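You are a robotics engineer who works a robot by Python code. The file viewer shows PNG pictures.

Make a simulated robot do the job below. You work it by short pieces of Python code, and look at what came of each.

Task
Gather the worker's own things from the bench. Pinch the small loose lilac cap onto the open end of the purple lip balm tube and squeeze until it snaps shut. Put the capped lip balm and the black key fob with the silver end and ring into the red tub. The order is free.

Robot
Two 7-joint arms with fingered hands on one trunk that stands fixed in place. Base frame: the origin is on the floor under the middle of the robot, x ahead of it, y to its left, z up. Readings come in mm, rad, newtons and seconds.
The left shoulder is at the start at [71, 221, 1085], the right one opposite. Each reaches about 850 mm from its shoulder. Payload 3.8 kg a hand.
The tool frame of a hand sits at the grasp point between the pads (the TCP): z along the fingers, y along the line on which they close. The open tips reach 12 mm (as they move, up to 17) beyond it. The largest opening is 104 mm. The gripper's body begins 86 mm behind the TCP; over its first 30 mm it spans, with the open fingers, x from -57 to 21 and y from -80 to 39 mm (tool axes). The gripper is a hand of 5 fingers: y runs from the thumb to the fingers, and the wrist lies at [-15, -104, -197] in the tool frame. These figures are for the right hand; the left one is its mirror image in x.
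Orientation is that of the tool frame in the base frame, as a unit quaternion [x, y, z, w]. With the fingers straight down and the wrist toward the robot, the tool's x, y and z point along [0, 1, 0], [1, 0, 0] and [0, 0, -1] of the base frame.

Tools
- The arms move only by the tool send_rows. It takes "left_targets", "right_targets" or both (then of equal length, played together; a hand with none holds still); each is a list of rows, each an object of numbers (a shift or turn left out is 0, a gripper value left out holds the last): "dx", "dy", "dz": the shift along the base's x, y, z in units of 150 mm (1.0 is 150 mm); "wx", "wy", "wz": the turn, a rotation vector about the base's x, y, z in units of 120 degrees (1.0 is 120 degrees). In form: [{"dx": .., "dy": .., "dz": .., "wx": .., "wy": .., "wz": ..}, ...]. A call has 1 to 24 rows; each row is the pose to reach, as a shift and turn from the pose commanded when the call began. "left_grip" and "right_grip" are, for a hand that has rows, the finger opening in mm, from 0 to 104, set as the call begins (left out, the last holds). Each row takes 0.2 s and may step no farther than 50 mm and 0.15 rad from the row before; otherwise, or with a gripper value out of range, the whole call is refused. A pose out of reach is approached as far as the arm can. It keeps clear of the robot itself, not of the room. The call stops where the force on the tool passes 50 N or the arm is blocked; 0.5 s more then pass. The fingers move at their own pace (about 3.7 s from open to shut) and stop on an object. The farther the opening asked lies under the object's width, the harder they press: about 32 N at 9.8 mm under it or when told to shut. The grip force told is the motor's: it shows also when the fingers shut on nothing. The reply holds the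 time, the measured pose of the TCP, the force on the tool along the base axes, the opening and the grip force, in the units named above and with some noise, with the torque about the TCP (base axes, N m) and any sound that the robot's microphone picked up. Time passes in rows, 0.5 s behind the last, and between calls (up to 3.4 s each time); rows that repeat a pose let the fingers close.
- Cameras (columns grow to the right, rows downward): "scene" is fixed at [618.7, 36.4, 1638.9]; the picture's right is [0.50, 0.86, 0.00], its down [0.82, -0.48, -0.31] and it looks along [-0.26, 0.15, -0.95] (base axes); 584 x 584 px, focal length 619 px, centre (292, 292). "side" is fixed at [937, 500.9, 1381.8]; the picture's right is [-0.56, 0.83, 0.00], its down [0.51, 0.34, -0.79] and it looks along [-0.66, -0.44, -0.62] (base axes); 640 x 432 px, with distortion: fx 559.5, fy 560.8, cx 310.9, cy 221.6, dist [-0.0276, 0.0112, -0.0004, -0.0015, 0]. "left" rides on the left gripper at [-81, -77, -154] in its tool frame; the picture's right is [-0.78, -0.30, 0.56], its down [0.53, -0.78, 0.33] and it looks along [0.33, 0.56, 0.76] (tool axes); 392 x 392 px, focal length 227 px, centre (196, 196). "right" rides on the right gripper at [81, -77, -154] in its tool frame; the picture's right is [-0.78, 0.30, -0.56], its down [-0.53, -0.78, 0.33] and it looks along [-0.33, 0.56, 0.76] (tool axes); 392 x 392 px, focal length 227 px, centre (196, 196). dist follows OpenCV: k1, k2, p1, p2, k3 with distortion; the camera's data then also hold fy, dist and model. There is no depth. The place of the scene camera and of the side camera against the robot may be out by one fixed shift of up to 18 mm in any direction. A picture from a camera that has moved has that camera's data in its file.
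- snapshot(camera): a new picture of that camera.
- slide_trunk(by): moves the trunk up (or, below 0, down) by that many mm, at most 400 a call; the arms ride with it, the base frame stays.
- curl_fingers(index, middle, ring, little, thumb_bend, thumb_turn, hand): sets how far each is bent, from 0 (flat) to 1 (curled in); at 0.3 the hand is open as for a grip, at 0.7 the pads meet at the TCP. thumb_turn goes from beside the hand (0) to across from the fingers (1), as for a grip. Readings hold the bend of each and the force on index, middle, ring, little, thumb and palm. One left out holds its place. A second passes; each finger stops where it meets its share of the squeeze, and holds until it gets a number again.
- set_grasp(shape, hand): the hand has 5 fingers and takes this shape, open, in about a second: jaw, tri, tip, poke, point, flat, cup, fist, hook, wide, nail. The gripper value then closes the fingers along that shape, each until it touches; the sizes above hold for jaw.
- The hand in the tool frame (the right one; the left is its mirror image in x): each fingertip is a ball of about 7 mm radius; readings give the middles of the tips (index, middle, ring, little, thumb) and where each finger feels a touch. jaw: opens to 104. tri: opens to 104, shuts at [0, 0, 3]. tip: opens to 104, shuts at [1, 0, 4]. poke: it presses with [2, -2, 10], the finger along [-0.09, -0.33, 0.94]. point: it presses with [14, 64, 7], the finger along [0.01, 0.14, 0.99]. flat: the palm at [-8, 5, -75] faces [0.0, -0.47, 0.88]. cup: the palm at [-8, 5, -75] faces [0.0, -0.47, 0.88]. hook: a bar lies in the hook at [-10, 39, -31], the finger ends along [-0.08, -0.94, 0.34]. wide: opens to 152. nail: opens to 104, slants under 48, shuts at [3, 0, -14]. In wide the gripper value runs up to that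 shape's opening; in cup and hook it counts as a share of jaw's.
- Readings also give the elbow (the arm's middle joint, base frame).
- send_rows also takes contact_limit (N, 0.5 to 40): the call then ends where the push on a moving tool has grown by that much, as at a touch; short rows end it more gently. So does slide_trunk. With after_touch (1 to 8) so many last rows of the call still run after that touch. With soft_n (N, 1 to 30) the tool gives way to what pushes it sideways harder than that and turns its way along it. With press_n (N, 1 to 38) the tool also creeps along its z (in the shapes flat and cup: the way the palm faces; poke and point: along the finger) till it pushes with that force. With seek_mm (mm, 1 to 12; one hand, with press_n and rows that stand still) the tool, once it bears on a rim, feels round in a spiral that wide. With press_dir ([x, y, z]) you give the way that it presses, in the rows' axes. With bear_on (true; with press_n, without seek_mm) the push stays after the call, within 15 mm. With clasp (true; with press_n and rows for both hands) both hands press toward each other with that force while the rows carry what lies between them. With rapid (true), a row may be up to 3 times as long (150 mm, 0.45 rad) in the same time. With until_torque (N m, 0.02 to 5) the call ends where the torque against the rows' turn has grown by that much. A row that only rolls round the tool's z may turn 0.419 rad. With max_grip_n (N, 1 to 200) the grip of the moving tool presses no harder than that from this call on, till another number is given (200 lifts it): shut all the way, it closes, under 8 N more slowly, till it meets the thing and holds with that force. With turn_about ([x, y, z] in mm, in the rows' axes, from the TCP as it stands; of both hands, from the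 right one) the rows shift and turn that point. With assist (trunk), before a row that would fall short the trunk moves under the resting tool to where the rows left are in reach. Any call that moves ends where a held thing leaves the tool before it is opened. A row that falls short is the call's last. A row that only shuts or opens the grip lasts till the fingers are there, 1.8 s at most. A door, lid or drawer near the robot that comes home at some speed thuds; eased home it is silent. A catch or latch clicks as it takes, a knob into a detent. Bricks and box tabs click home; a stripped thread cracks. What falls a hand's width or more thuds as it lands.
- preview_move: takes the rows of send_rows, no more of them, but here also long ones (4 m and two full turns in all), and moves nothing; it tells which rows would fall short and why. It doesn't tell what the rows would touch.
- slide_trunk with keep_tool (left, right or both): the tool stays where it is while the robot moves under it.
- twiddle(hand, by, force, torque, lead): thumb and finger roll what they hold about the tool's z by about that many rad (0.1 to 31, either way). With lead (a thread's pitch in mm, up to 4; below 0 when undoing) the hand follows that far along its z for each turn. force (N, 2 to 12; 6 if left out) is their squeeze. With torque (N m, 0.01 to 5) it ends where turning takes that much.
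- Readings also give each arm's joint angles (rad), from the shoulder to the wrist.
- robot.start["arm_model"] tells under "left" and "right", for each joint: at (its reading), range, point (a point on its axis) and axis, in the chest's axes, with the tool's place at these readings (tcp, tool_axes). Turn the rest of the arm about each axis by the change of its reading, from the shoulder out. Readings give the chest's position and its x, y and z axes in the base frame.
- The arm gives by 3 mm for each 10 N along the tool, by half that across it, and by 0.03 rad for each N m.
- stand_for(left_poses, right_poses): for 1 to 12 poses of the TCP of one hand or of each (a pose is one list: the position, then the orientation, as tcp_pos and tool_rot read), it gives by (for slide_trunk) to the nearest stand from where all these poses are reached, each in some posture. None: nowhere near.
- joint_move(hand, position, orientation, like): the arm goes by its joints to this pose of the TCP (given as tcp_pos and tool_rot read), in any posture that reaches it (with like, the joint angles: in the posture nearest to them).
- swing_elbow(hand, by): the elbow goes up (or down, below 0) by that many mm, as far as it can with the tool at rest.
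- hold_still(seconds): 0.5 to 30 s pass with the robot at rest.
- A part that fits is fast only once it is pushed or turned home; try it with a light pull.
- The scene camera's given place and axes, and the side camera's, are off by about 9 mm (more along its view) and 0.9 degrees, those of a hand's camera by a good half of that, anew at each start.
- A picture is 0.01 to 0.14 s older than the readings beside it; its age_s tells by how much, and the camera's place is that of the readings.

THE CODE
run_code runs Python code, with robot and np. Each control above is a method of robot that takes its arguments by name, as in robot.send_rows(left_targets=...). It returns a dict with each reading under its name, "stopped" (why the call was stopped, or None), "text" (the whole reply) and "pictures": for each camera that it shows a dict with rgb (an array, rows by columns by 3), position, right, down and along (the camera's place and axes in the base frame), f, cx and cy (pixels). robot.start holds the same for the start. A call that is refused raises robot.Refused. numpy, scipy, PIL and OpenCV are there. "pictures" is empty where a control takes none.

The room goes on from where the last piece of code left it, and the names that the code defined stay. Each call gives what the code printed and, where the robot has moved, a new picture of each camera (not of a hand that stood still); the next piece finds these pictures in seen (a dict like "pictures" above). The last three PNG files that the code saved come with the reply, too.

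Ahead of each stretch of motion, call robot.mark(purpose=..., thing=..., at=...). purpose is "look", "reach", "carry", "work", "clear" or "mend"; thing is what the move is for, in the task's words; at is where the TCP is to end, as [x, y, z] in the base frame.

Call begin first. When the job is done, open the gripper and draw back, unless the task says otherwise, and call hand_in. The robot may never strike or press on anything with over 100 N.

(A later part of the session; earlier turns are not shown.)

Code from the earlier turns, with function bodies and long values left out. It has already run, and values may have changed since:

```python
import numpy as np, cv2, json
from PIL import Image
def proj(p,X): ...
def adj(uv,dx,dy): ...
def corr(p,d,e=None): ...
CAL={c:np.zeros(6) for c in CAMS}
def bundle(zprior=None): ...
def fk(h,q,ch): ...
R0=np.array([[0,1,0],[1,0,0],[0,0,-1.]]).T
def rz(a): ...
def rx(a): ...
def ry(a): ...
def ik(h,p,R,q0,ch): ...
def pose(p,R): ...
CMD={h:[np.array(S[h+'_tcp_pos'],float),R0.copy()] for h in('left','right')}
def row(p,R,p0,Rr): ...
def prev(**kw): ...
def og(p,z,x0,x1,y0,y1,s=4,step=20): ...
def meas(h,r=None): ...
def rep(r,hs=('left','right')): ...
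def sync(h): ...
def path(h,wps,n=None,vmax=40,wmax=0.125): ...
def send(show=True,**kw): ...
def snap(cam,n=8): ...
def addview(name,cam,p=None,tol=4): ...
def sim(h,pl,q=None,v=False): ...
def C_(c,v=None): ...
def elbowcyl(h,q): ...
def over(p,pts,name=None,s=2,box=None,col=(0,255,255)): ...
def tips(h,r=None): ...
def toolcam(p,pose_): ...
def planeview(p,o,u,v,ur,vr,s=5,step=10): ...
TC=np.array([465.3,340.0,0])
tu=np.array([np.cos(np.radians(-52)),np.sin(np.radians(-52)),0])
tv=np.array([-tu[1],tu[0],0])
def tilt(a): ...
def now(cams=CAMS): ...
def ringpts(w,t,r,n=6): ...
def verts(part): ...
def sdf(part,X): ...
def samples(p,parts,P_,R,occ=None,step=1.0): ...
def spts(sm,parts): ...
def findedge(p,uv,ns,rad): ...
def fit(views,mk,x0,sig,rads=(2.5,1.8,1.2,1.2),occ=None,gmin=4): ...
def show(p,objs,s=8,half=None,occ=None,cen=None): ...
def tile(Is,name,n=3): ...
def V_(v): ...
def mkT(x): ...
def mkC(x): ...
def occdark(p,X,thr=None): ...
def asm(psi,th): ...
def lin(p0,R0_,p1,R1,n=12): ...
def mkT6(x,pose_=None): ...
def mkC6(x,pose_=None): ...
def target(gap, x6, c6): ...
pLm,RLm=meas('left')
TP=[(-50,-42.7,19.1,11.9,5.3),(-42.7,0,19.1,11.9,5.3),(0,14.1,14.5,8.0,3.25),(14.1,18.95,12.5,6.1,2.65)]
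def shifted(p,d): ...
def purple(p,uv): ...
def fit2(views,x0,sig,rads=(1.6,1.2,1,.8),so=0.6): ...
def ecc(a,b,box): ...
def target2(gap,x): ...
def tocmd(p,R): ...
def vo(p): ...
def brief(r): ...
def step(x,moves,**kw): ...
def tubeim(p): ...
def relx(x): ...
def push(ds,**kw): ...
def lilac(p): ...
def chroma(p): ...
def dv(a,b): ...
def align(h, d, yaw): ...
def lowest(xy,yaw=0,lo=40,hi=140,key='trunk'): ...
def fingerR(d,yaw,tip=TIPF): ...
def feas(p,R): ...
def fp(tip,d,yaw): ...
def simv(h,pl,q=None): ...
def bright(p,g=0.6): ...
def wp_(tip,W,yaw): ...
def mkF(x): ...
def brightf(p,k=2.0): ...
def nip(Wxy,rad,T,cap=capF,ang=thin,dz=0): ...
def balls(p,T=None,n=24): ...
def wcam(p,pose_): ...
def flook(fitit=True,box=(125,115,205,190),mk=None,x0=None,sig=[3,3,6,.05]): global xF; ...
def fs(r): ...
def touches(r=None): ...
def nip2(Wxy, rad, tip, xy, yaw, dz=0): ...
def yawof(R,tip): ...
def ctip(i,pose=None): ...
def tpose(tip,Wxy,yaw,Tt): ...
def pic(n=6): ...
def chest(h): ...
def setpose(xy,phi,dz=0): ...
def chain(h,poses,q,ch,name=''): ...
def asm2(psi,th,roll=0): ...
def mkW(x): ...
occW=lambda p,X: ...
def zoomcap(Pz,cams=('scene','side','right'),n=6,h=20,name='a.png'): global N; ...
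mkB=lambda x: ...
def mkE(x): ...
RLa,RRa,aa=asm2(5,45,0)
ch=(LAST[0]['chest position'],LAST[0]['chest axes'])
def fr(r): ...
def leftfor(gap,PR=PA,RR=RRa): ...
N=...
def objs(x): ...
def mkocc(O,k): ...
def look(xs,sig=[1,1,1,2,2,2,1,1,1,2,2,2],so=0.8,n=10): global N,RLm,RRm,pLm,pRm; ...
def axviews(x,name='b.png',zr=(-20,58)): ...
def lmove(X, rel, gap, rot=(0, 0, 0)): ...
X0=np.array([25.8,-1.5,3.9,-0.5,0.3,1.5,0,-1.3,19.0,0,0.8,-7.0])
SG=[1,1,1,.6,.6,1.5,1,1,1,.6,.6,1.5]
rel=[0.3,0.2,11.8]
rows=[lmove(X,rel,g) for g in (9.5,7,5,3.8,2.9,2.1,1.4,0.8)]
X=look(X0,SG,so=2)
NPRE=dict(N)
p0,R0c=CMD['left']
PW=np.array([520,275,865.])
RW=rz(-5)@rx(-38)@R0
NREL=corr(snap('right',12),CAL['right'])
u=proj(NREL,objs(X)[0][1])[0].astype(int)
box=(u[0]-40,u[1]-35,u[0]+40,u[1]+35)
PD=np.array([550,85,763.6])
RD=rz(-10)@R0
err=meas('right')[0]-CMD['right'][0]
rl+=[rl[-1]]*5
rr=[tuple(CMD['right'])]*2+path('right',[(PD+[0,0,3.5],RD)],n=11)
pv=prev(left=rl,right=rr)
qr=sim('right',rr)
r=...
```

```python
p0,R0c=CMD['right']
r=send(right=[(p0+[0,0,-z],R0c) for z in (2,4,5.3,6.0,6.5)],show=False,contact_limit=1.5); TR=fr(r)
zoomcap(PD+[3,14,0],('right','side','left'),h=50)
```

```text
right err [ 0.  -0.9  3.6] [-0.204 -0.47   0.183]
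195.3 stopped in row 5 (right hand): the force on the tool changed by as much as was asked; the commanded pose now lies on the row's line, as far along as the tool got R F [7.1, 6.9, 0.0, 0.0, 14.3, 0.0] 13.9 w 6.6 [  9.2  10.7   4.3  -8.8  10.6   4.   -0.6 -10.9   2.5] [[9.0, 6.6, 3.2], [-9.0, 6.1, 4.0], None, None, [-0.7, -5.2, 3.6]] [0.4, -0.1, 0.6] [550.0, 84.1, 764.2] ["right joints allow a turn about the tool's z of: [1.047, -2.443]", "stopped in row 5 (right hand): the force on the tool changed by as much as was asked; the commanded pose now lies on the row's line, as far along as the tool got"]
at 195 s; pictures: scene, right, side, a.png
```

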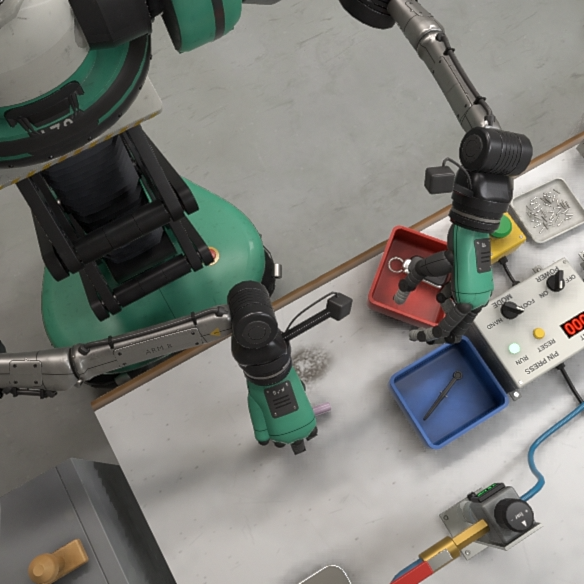

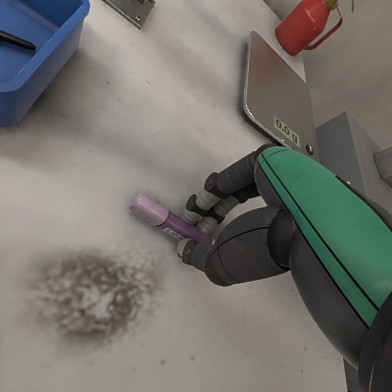

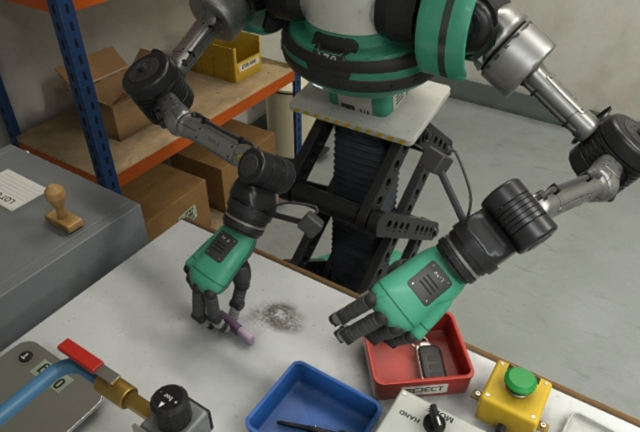

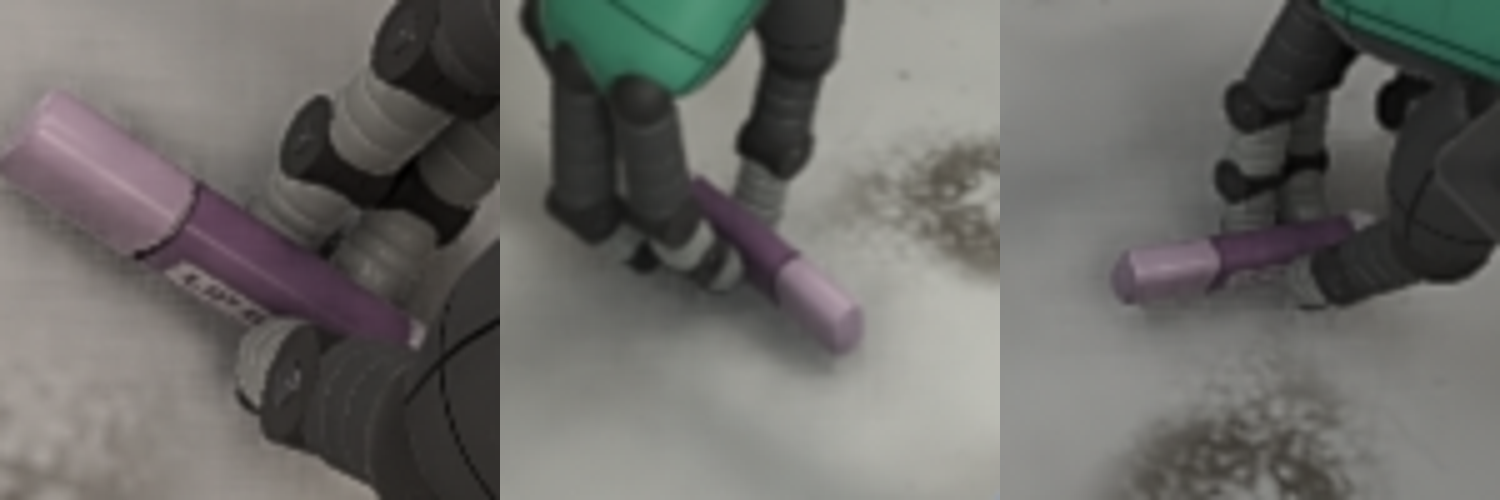

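```python
p0,R0c=CMD['right']; aD=rz(80)@[1,0,0]
PQ=p0+aD*14; RQ=rz(80)@R0
robot.mark(purpose="reach",thing="lip balm tube and cap, end to end",at=[float(v) for v in PQ])
rows=[(p0,R0c)]*3+path('right',[(p0+[0,0,26],R0c),(PQ+[0,0,30],RQ)],n=16,vmax=14)
pv=prev(right=rows); print(pv)
r=send(right=rows,show=False,right_grip=104); TR=fr(r)
r=robot.set_grasp(shape='tip',hand='right'); TR=fr(r); print(TR)
N={c:corr(snap(c,10),CAL[c]) for c in ('scene','right','side','left')}
TPC=[TP[0],TP[1],(0.6,24.5,19.0,11.8,5.1)]
def mkEC(x): return (TPC,)+mkE(x)[1:]
xQ=np.array([*(p0+aD*27)[:2],80,0.]); Is=[]
for c in ('scene','right','side','left'):
    try:
        x,sd=fit([N[c]],mkEC,xQ,[3,3,5,.05],rads=(2.5,2,1.5,1,1)); print(c,x,sd); Is.append(show(N[c],[mkEC(x)]))
    except Exception as e: print(c,e)
tile(Is,'a.png',2)
```

```text
every row is in reach
right fingertips at the last pose, as now bent (base frame): [[544.0, 110.0, 790.0], [562.0, 107.0, 790.0], [575.0, 90.0, 859.0], [587.0, 87.0, 865.0], [549.0, 88.0, 791.0]]
right err [-0.331  1.513 -0.7  ] [-0.104  0.124 -0.098]
201.6 None R F [0.0, 0.0, 0.0, 0.0, 0.0, 0.0] 0.0 w 98.2 [  9.   58.1   3.5  -9.3  58.7   3.8   0.  -58.8   2.2] None [-0.2, -0.4, 0.3] [552.1, 99.4, 793.5] ["right joints allow a turn about the tool's z of: [2.618, -0.873]"]
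202.5 None R F [0.0, 0.0, 0.0, 0.1, 0.0, 0.0] 0.1 w 91.6 [  1.1  59.1   1.8  -8.5  -4.7 -44.9   0.1 -60.    0.3] None [0.2, -0.7, 1.2] [552.4, 98.9, 793.5] []
[[  1.1  59.1   1.8]
 [ -8.5  -4.7 -44.9]
 [-25.1  -6.5 -56.4]
 [-36.   -8.3 -61.5]
 [  0.1 -60.    0.3]]
fit [(55, 0.39)]
scene [558.168 111.211  77.065   0.002] [0.253 0.167 0.55  0.05 ]
fit [(218, 0.38)]
right [555.328 111.775  79.562   0.012] [0.059 0.077 0.108 0.052]
fit [(121, 0.29)]
side [553.862 113.036  79.549   0.001] [0.128 0.178 0.269 0.05 ]
fit [(150, 0.27)]
left [555.875 112.572  79.22    0.006] [0.093 0.164 0.21  0.05 ]
at 203 s; pictures: scene, right, side, a.png
```

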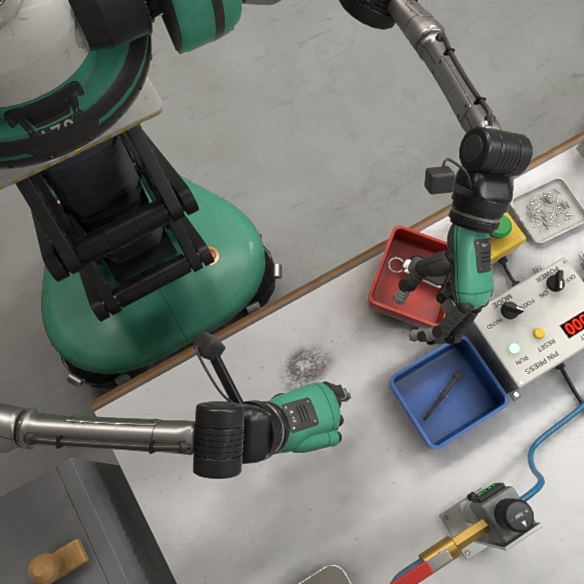

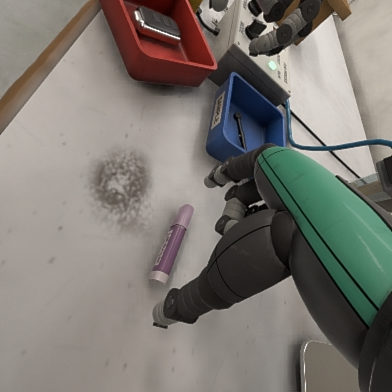

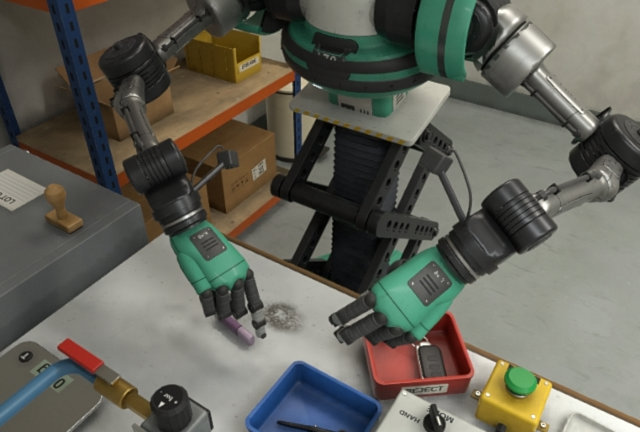

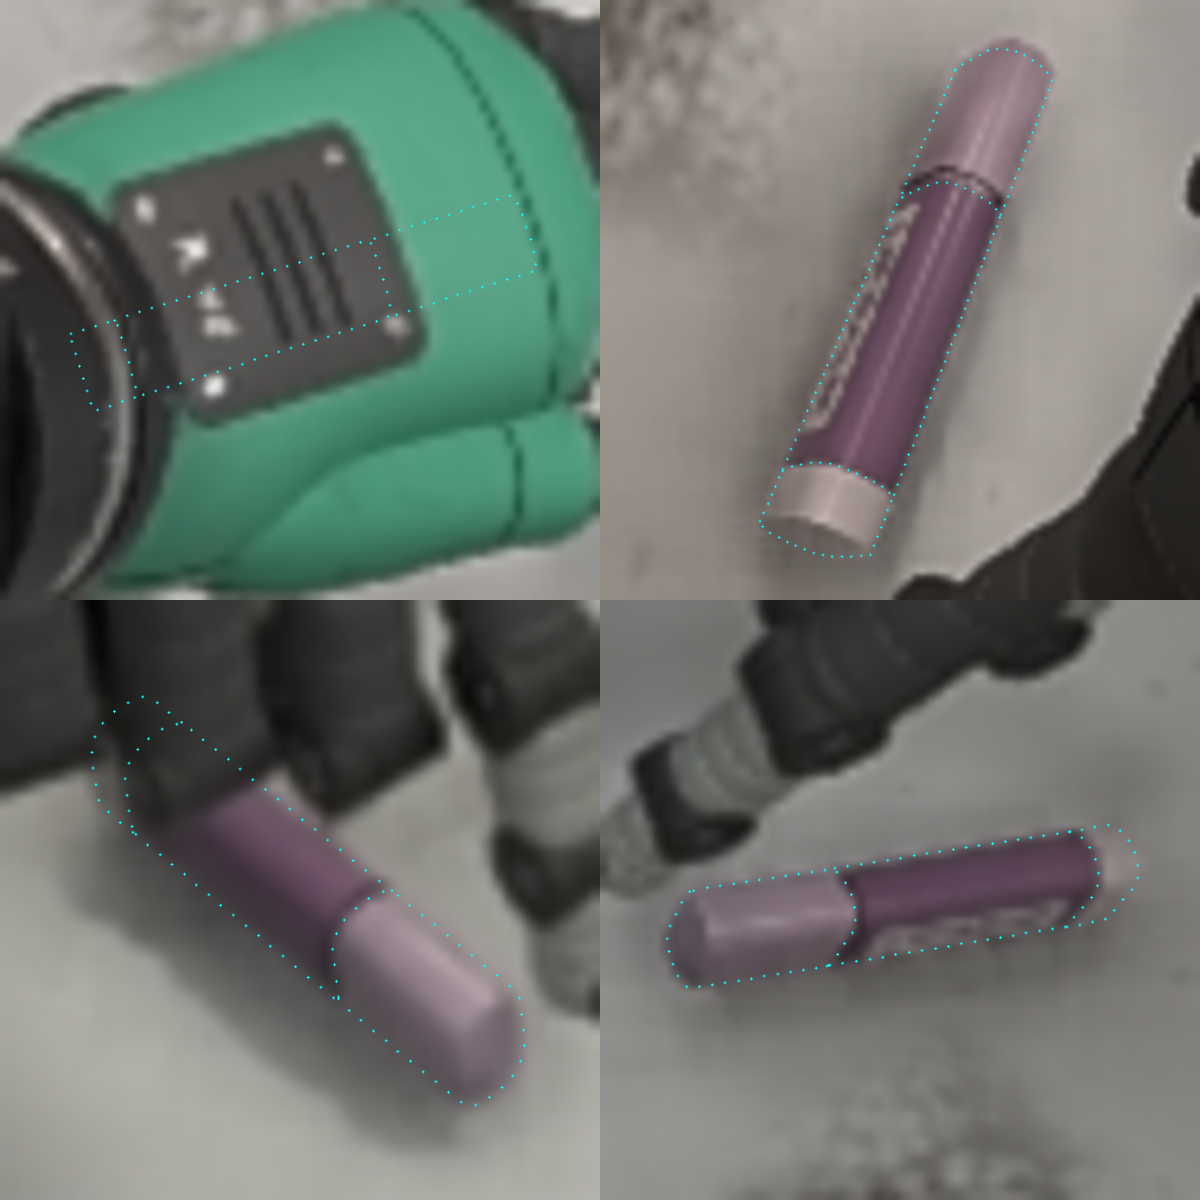

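```python
pm,Rm=meas('right'); p0,R0c=CMD['right']; p1=p0+np.array([553.4,100.3,763.6])-pm; R1=rz(-0.9)@R0c
r=send(right=[(p0+(p1-p0)*a,R1) for a in (.2,.52,.8,.95,1)],show=False,right_grip=88,max_grip_n=8); TR=fr(r)
def endlook(xq,name='a.png',cams=('right','left','side'),n=8):
    global N
    N={c:corr(snap(c,n),CAL[c]) for c in cams}; Is=[]; tp=tips('right')[[0,4]]; out={}
    for c in cams:
        x,sd=fit([N[c]],mkEC,xq,[3,3,5,.05],rads=(2.5,2,1.5,1,1)); _,P_,R=mkEC(x); print(c,x[:3],'tips in tube frame',((tp-P_)@R).ravel()); out[c]=x
        d=P_-N[c]['position']; v=np.cross(R[:,2],d); v/=np.linalg.norm(v); v*=-np.sign(v[2]); print('   lateral dir',R.T@v)
        Is.append(planeview(N[c],P_,R[:,2],v,(-80,55),(-22,20),9,10))
    Image.fromarray(np.vstack(Is)).save(name); return out
xQ=np.array([555,112.3,79.5,0]); o=endlook(xQ)
```

```text
right err [-1.231  1.313  0.9  ] [ 0.     0.    -0.236]
203.9 None R F [0.1, 0.1, 0.0, 0.0, 0.0, 0.0] 0.1 w 86.7 [  0.   50.6   4.8  -8.8  -3.8 -47.1   0.2 -53.1   2.4] None [-0.9, -0.8, 0.4] [552.2, 100.6, 765.2] ["right joints allow a turn about the tool's z of: [2.443, -0.698]"]
fit [(259, 0.31)]
right [554.028 112.862  80.058] tips in tube frame [  0.638   1.371  38.195   3.038  -0.991 -65.478]
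   lateral dir [-0.45  -0.893  0.   ]
fit [(145, 0.31)]
left [555.827 112.284  79.207] tips in tube frame [  0.645  -1.072  38.442   3.045  -1.892 -65.255]
   lateral dir [-0.47  -0.883 -0.   ]
fit [(81, 0.39)]
side [555.572 111.832  81.394] tips in tube frame [  0.649   0.58   38.941   3.049  -4.197 -64.649]
   lateral dir [-0.47   0.883 -0.   ]
at 204 s; pictures: scene, right, side, a.png
```

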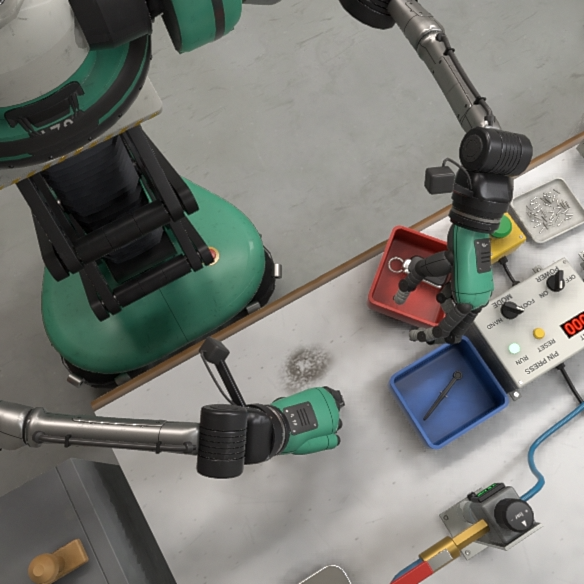

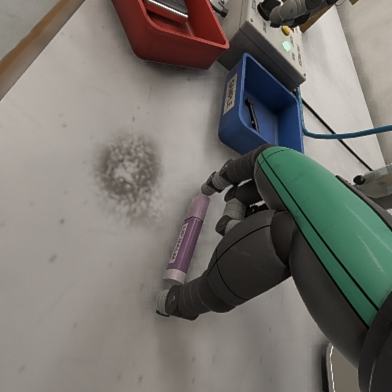

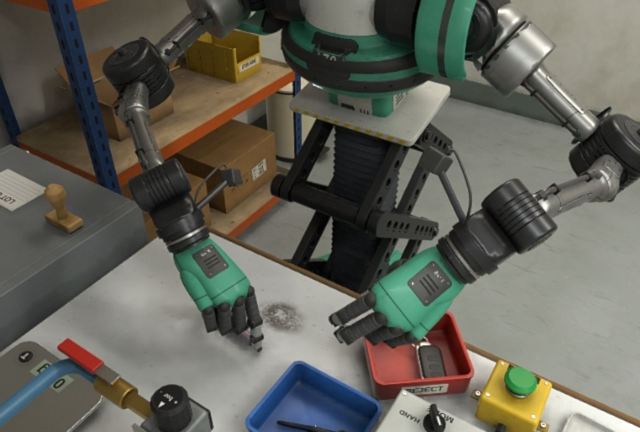

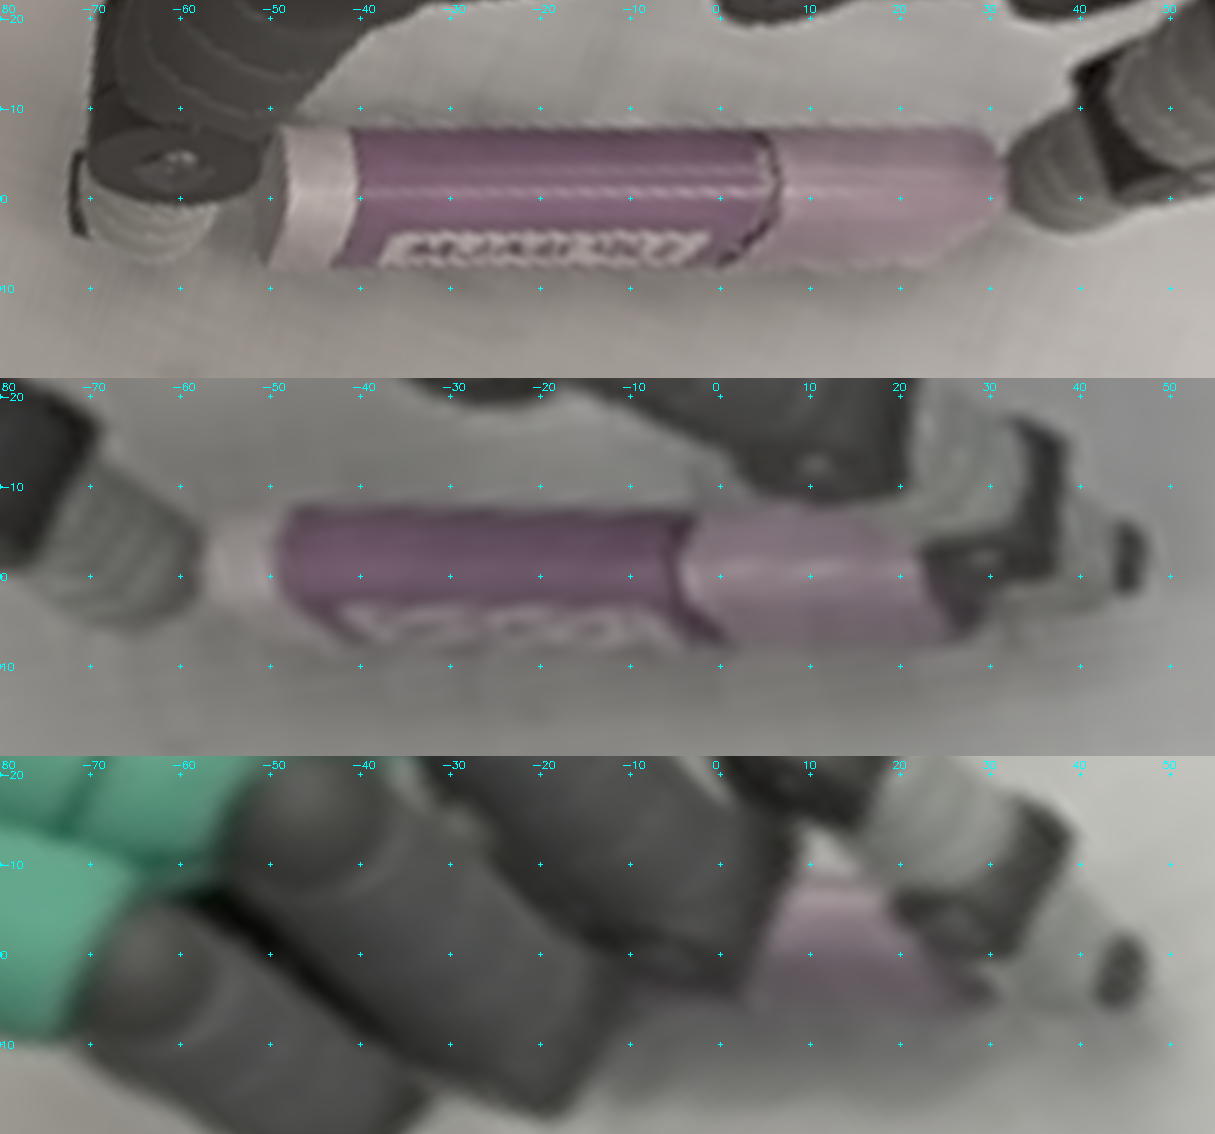

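```python
p0,R0c=CMD['right']; p1=p0+np.array([-0.3,0.7,-1.3]); R1=rz(1.6)@R0c
robot.mark(purpose="work",thing="squeeze the lilac cap onto the lip balm tube",at=[float(v) for v in p1])
r=send(right=[(p1,R1)]*5,show=False,right_grip=55,max_grip_n=8); TR=fr(r)
o=endlook(xQ)
```

```text
right err [-1.431  0.613  0.6  ] [-0.123 -0.105 -0.218]
205.3 None R F [6.4, 0.0, 0.1, 0.0, 6.3, 0.0] 8.1 w 73.9 [ -0.3  43.1   4.2  -9.2  -2.4 -53.1  -0.6 -42.5   2.3] [[0.0, 37.8, 3.3], None, None, None, [0.0, -37.9, 3.0]] [0.05, 0.07, -0.18] [551.7, 100.6, 763.6] ["right joints allow a turn about the tool's z of: [2.443, -0.698]"]
fit [(245, 0.32)]
right [553.198 112.865  80.082] tips in tube frame [ -0.478   0.645  30.754   1.579   1.538 -54.839]
   lateral dir [-0.451 -0.893 -0.   ]
fit [(145, 0.36)]
left [555.507 112.766  80.196] tips in tube frame [ -0.43   -1.586  30.457   1.627  -0.863 -55.137]
   lateral dir [-0.461 -0.887  0.   ]
fit [(81, 0.36)]
side [556.123 115.443  82.529] tips in tube frame [ -0.428  -0.607  27.762   1.629  -3.37  -57.791]
   lateral dir [-0.479  0.878  0.   ]
at 209 s; pictures: scene, right, side, a.png
```

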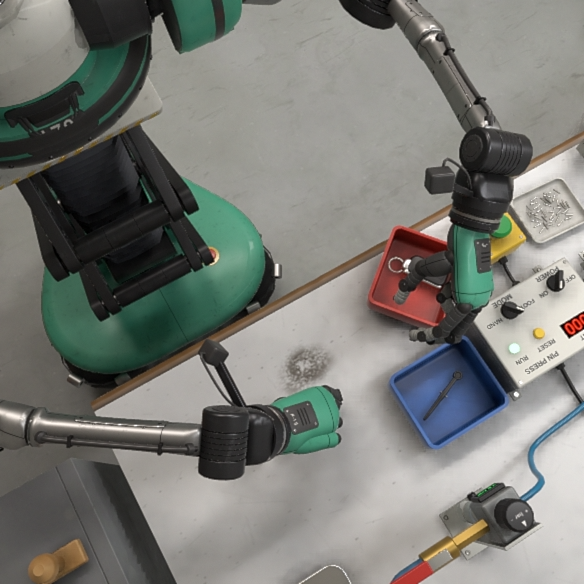

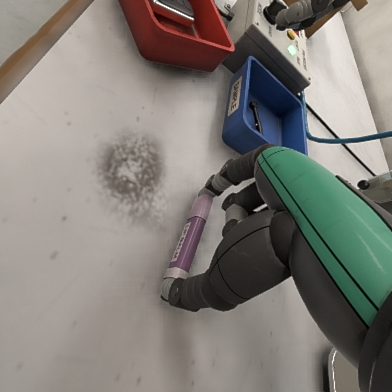

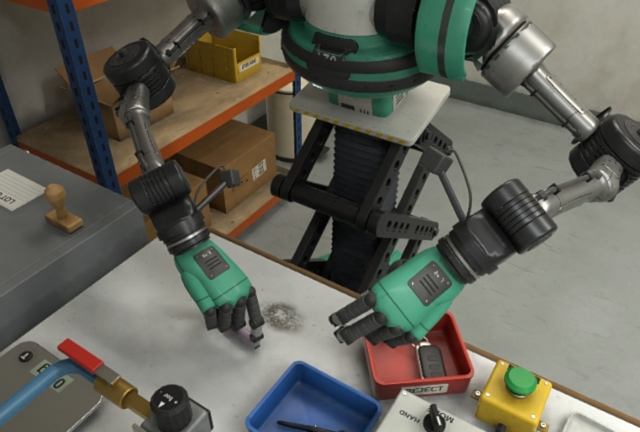

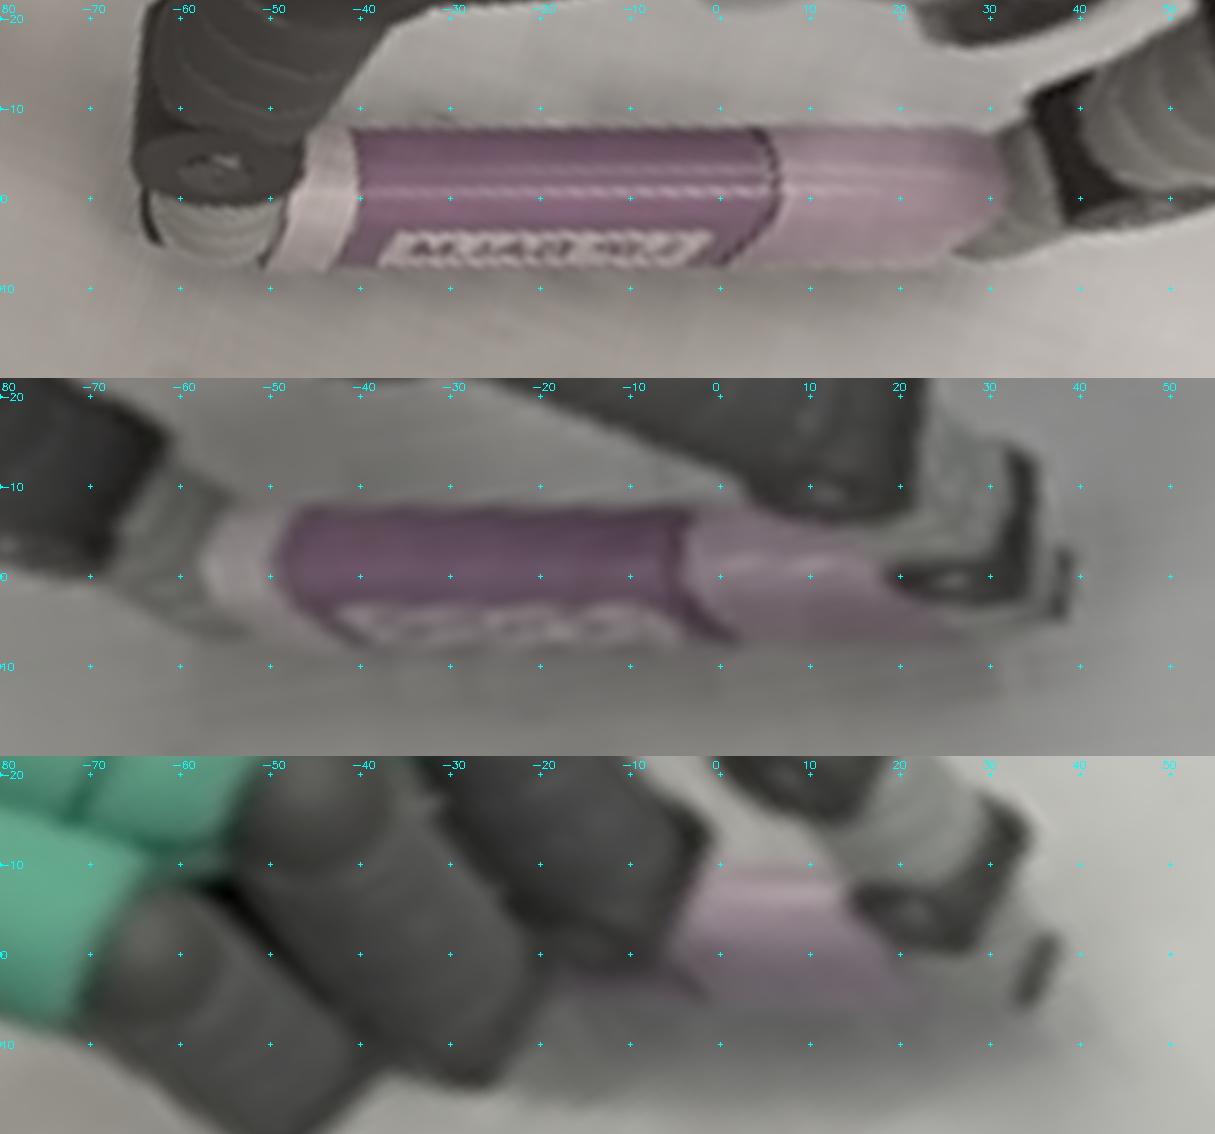

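```python
def heard(r): return [l for l in r['text'].split('\n') if any(k in l.lower() for k in('sound','click','snap','heard','micro','thud','crack'))]
for f in (13,18):
    r=send(right=[tuple(CMD['right'])]*2,show=False,right_grip=55,max_grip_n=f); TR=fr(r)
    if heard(r): print('HEARD',heard(r)); break
    if r['stopped'] or np.abs(TR[[0,4],0]).max()>2.2 or np.abs(TR[[0,4],2]-[4.2,2.3]).max()>2.5: print('drift'); break
o=endlook(xQ,cams=('right','left'),n=4)
```

```text
right err [-1.431  0.613  0.6  ] [-0.114  0.009 -0.218]
211.5 None R F [12.0, 0.1, 0.1, 0.1, 12.0, 0.0] 12.4 w 70.7 [  0.3  41.9   3.8  -8.4  -1.9 -57.7  -0.6 -42.5   2.3] [[-0.3, 36.8, 3.2], None, None, None, [0.2, -38.0, 2.9]] [0.02, 0.15, 0.02] [551.7, 100.6, 763.6] ["right joints allow a turn about the tool's z of: [2.443, -0.698]", 'heard: snap']
HEARD ['heard: snap']
fit [(249, 0.33)]
right [553.47  113.139  79.761] tips in tube frame [ -0.045  -0.339  29.231   1.623   1.623 -55.148]
   lateral dir [-0.449 -0.893 -0.   ]
fit [(145, 0.32)]
left [555.539 112.572  80.3  ] tips in tube frame [ -0.033  -2.2    29.444   1.636  -1.032 -54.95 ]
   lateral dir [-0.461 -0.888 -0.   ]
at 213 s; pictures: scene, side, a.png
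```

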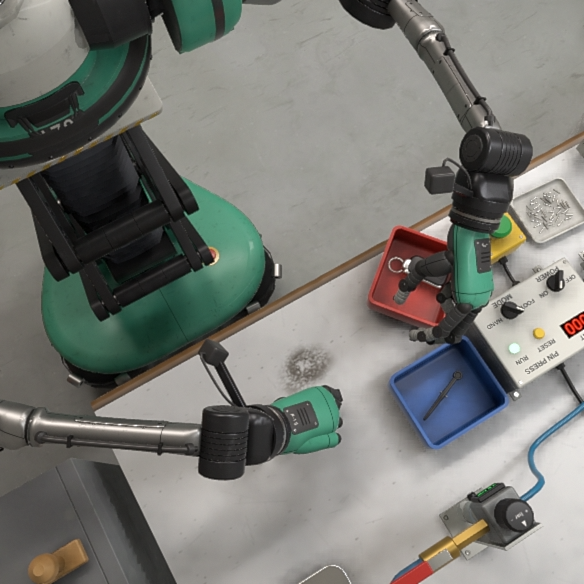

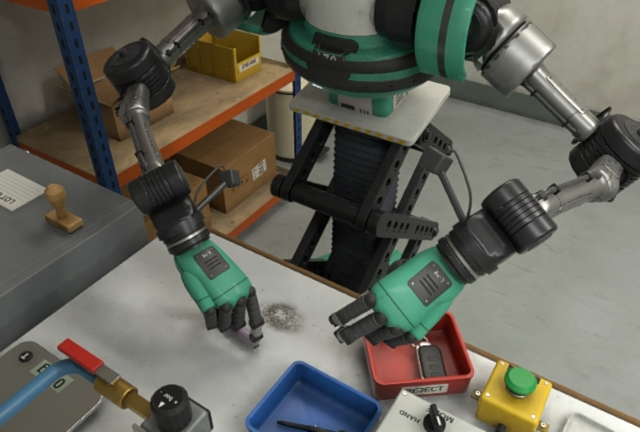

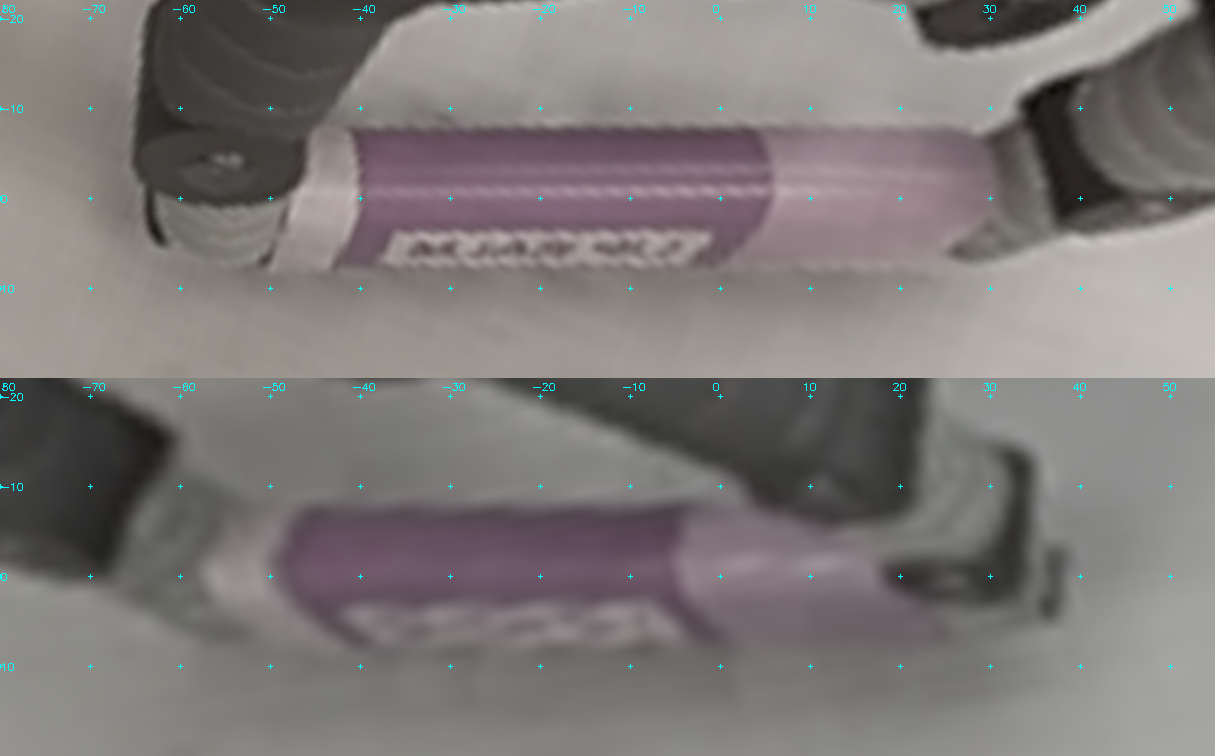

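```python
p0,R0c=CMD['right']; PRp=np.array([480,-90,920.]); RRp=rz(55)@R0
aD=rz(80)@[1,0,0]; PK=np.array([554.5,112.8,764.4])-16*aD; RK=rz(-10)@R0
robot.mark(purpose="reach",thing="capped lip balm",at=[float(v) for v in PK])
rr=[(p0,R0c)]*3+path('right',[(p0+[0,0,40],R0c),(PRp,RRp)],n=11,vmax=30); rr+=[rr[-1]]*4
rl=[tuple(CMD['left'])]*7+path('left',[(PK+[-5,45,65],rz(-9)@rx(-12)@R0),(PK+[0,0,26],RK)],n=11)
pv=prev(left=rl,right=rr); print(pv); sim('left',rl); sim('right',rr)
if pv.startswith('every'):
    r=send(left=rl,right=rr,show=False,right_grip=100,left_grip=32); TR=fr(r); T=fs(r); print(heard(r))
    N={c:corr(snap(c,8),CAL[c]) for c in ('left','right','side')}; Is=[]; pm,Rm=meas('left'); TPC[2]=(0,23.9,19.0,11.8,5.1)
    for c in N:
        x,sd=fit([N[c]],mkEC,np.array([554.5,112.8,80,0]),[3,3,5,.05],rads=(2.5,2,1.5,1,1)); print(c,x,'in tool',Rm.T@(mkE(x)[1]-pm),Rm.T@mkE(x)[2][:,2]); Is.append(show(N[c],[mkEC(x)]))
    tile(Is,'a.png',3)
```

```text
every row is in reach
left fingertips at the last pose, as now bent (base frame): [[575.0, 83.0, 787.0], [578.0, 100.0, 787.0], [550.0, 122.0, 846.0], [550.0, 134.0, 853.0], [527.0, 100.0, 788.0]]
right fingertips at the last pose, as now bent (base frame): [[503.0, -55.0, 916.0], [485.0, -96.0, 978.0], [496.0, -108.0, 985.0], [506.0, -115.0, 991.0], [455.0, -125.0, 917.0]]
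left [ 0.87  0.6  -0.8   1.93  0.49 -1.41  0.71] maxerr 0.0 elbow [242. 367. 897.] wrist [451. 130. 988.]
right [ 1.51  0.98 -1.16  2.08  1.45 -1.15  0.11] maxerr 0.0 elbow [ 251. -449. 1046.] wrist [ 432. -184. 1117.]
left err [ 1.878 -1.243  1.2  ] [ 0.074 -0.088 -0.227]
right err [0.9 1.  0.7] [ 0.069  0.219 -0.166]
219.7 None R F [0.1, 0.0, 0.0, 0.0, 0.0, 0.1] 0.1 w 94.3 [  0.   52.1   3.9  -9.1  -4.1 -47.   -0.9 -56.6   2.4] None [-0.3, -0.4, 0.8] [480.9, -89.0, 920.7] ["left joints allow a turn about the tool's z of: [3.491, -1.047]", "right joints allow a turn about the tool's z of: [2.793, -3.142]"]
219.7 None bend [0.58, 0.58, 0.95] F [0.0, 0.0, 0.0] [-8.3 23.2  4.4  8.5 23.7  3.7] r [239.8 238.4] d 16.8 None None [553.6, 95.8, 791.6]
[]
fit [(182, 0.29)]
left [554.175 113.24   80.019   0.011] in tool [17.216 -2.571 31.862] [ 1.    -0.004  0.002]
fit [(112, 0.29)]
right [554.555 113.084  79.97   -0.   ] in tool [17.13  -2.17  31.874] [ 1.    -0.003  0.002]
fit [(114, 0.35)]
side [554.36  113.643  81.684  -0.   ] in tool [17.645 -2.461 31.874] [ 0.999 -0.033  0.001]
at 220 s; pictures: scene, right, left, side, a.png
```

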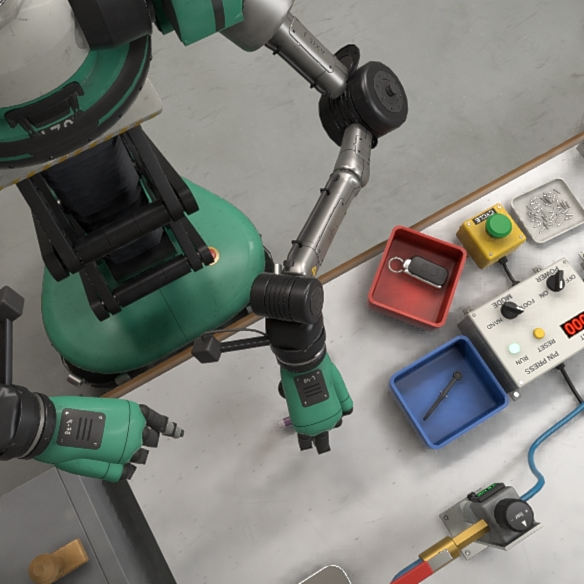

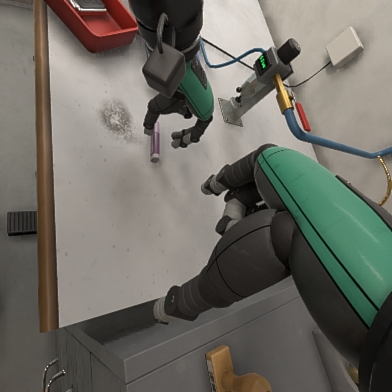

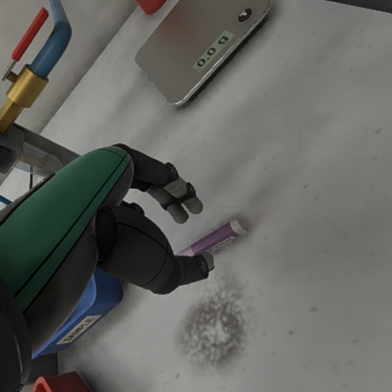

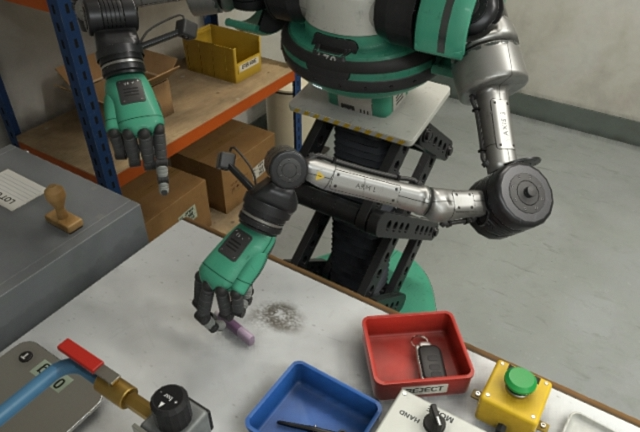

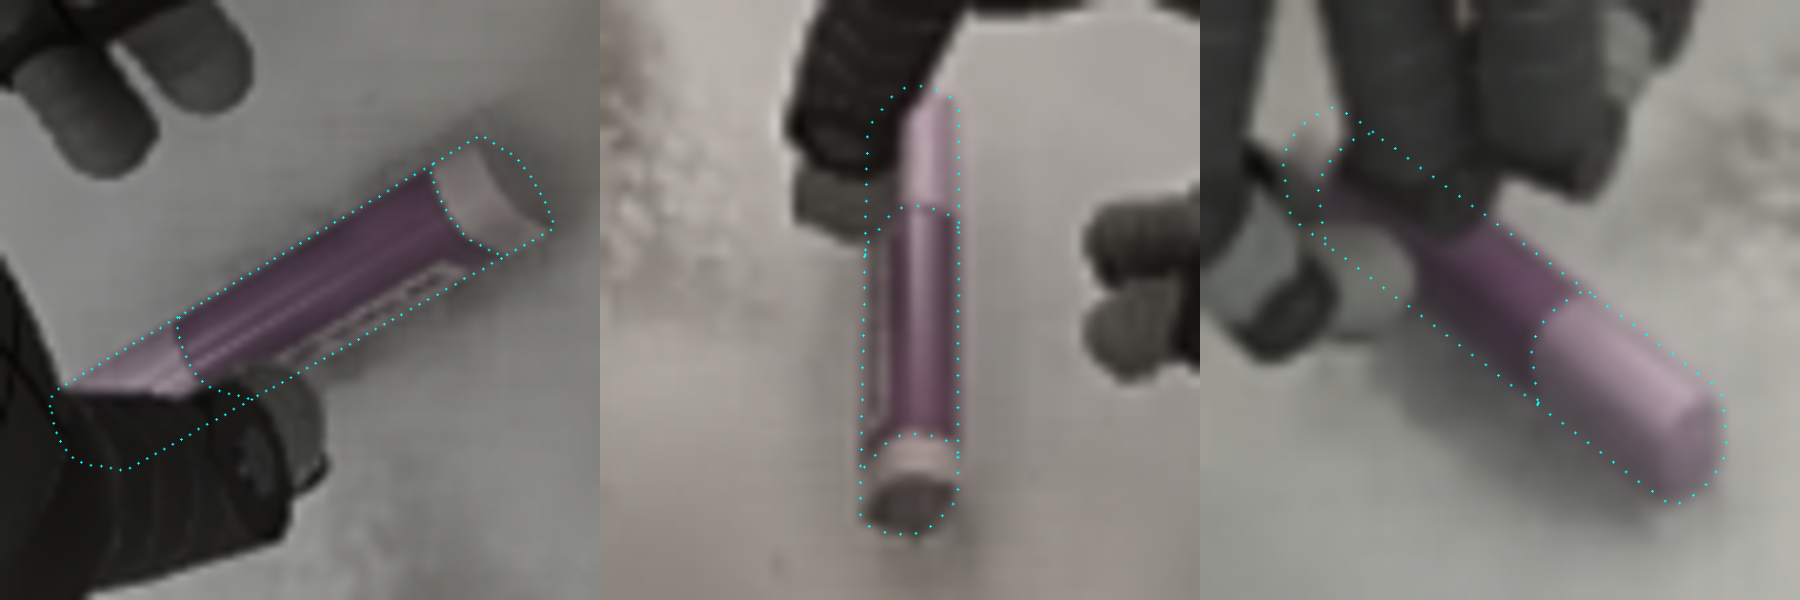

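```python
p0,R0c=CMD['left']; p1=p0+R0c@np.array([0,-1.8,27.4])
r=send(left=[(p0+(p1-p0)*a,R0c) for a in (.25,.6,.88,1)],show=False,left_grip=22); T=fs(r)
Nr=corr(snap('left',6),CAL['left']); x,sd=fit([Nr],mkEC,np.array([554.3,113.2,80,0]),[3,3,5,.05],rads=(2.5,2,1.5,1,1)); pm,Rm=meas('left'); s_=Rm.T@(mkE(x)[1]-pm)
dy=s_[1]-(T[:2,1].mean()+T[4,1])/2; print(s_,dy)
if abs(dy)>1.2: p1=p1+R0c[:,1]*dy*0.7
if abs(dy)<3.5:
    r=send(left=[(p1,R0c)]*4,show=False,left_grip=0,max_grip_n=12); T=fs(r); print(r['left_finger forces'],heard(r))
Ns=corr(snap('scene',8),CAL['scene']); print(TC,tu,tv)
tu3=np.r_[np.ravel(tu)[:2],0]; tv3=np.r_[np.ravel(tv)[:2],0]; TC2=np.ravel(TC)[:2]
Image.fromarray(np.hstack([planeview(Ns,np.r_[TC2,z],tv3,tu3,(-70,70),(-75,75),5,10) for z in (757,789)])).save('a.png')
```

```text
left err [ 1.351 -0.956 -0.6  ] [-0.014 -0.162 -0.227]
220.9 None bend [0.61, 0.61, 0.95] F [0.1, 0.0, 0.0] [-8.7 17.4  4.3  8.5 18.   3.8] r [236.7 235.5] d 17.2 None None [551.3, 96.4, 762.4]
fit [(183, 0.26)]
[17.087  0.243  2.647] 0.8428227202549148
left err [ 1.351 -0.956 -0.2  ] [-0.014 -0.162 -0.227]
222.8 None bend [0.67, 0.68, 1.0] F [6.8, 5.7, 0.1] [-9.  10.   4.3  9.8 10.3  3.8] r [233.  231.6] d 18.8 [[-9.3, 4.8, 4.3], [8.5, 6.6, 4.3], None, None, [0.3, -5.8, 2.6]] [0.16, -0.02, 0.26] [551.3, 96.4, 762.8]
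[6.8, 5.7, 0.1, 0.0, 12.4, 0.0] []
[465.3 340.    0. ] [ 0.616 -0.788  0.   ] [0.788 0.616 0.   ]
at 223 s; pictures: scene, left, side, a.png
```

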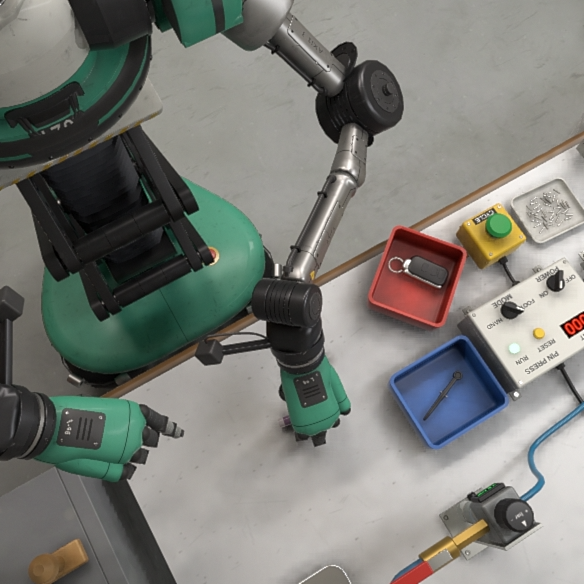

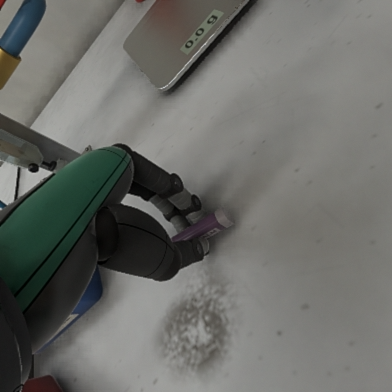

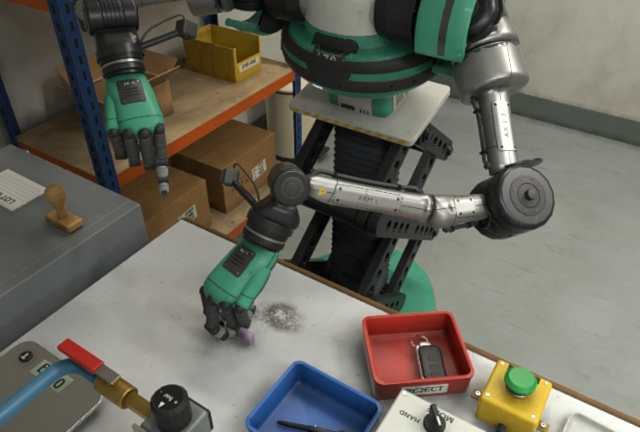

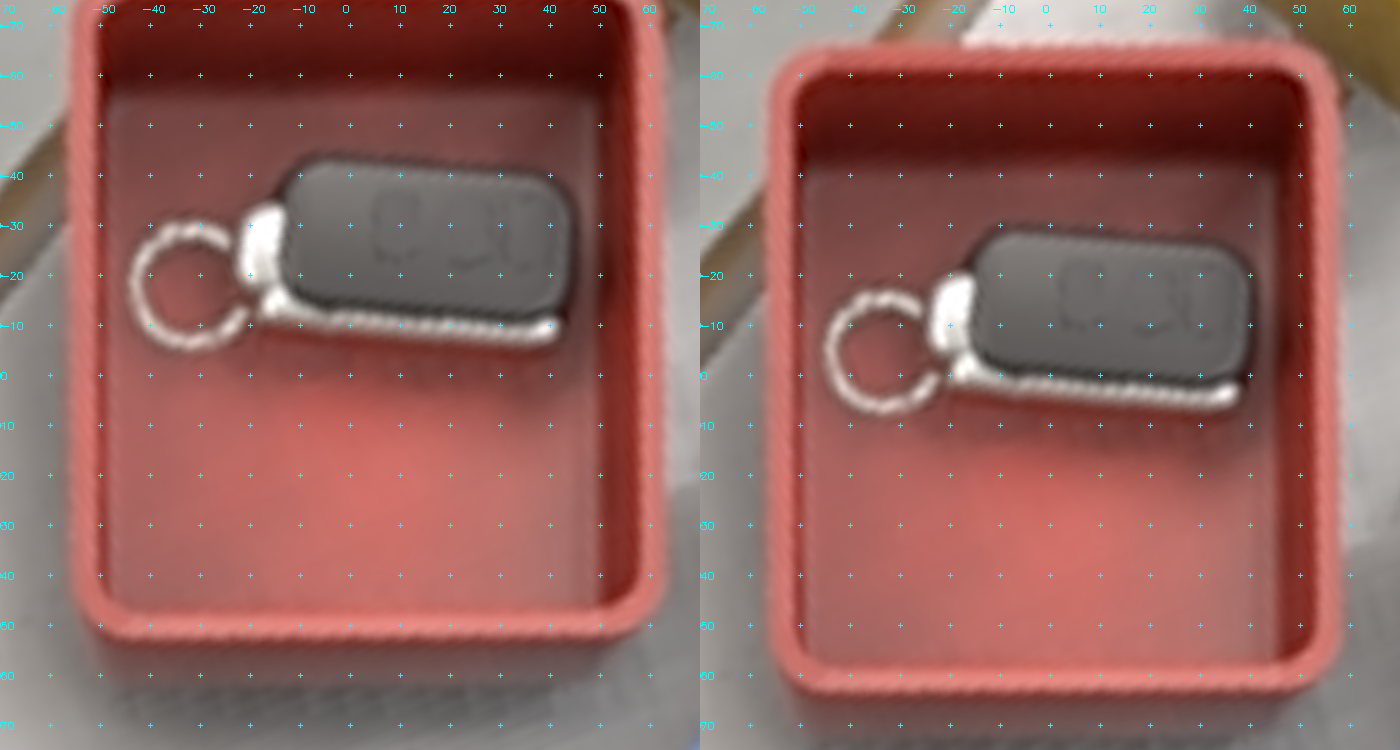

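```python
Is=[planeview(NPRE['right'],pLm+RLm@np.array([xx,0,0]),RLm[:,1],RLm[:,2],(-70,70),(-70,25),6,10) for xx in (-17,-10)]
Image.fromarray(np.hstack(Is)).save('a.png')
Nd=corr(snap('side',8),CAL['side'])
Image.fromarray(np.vstack([np.hstack([planeview(p,np.r_[TC2,z],tv3,tu3,(-55,55),(-55,10),5,10) for z in (761,765,769)]) for p in (Ns,Nd)])).save('b.png')
```

```text
at 223 s; pictures: a.png, b.png
```

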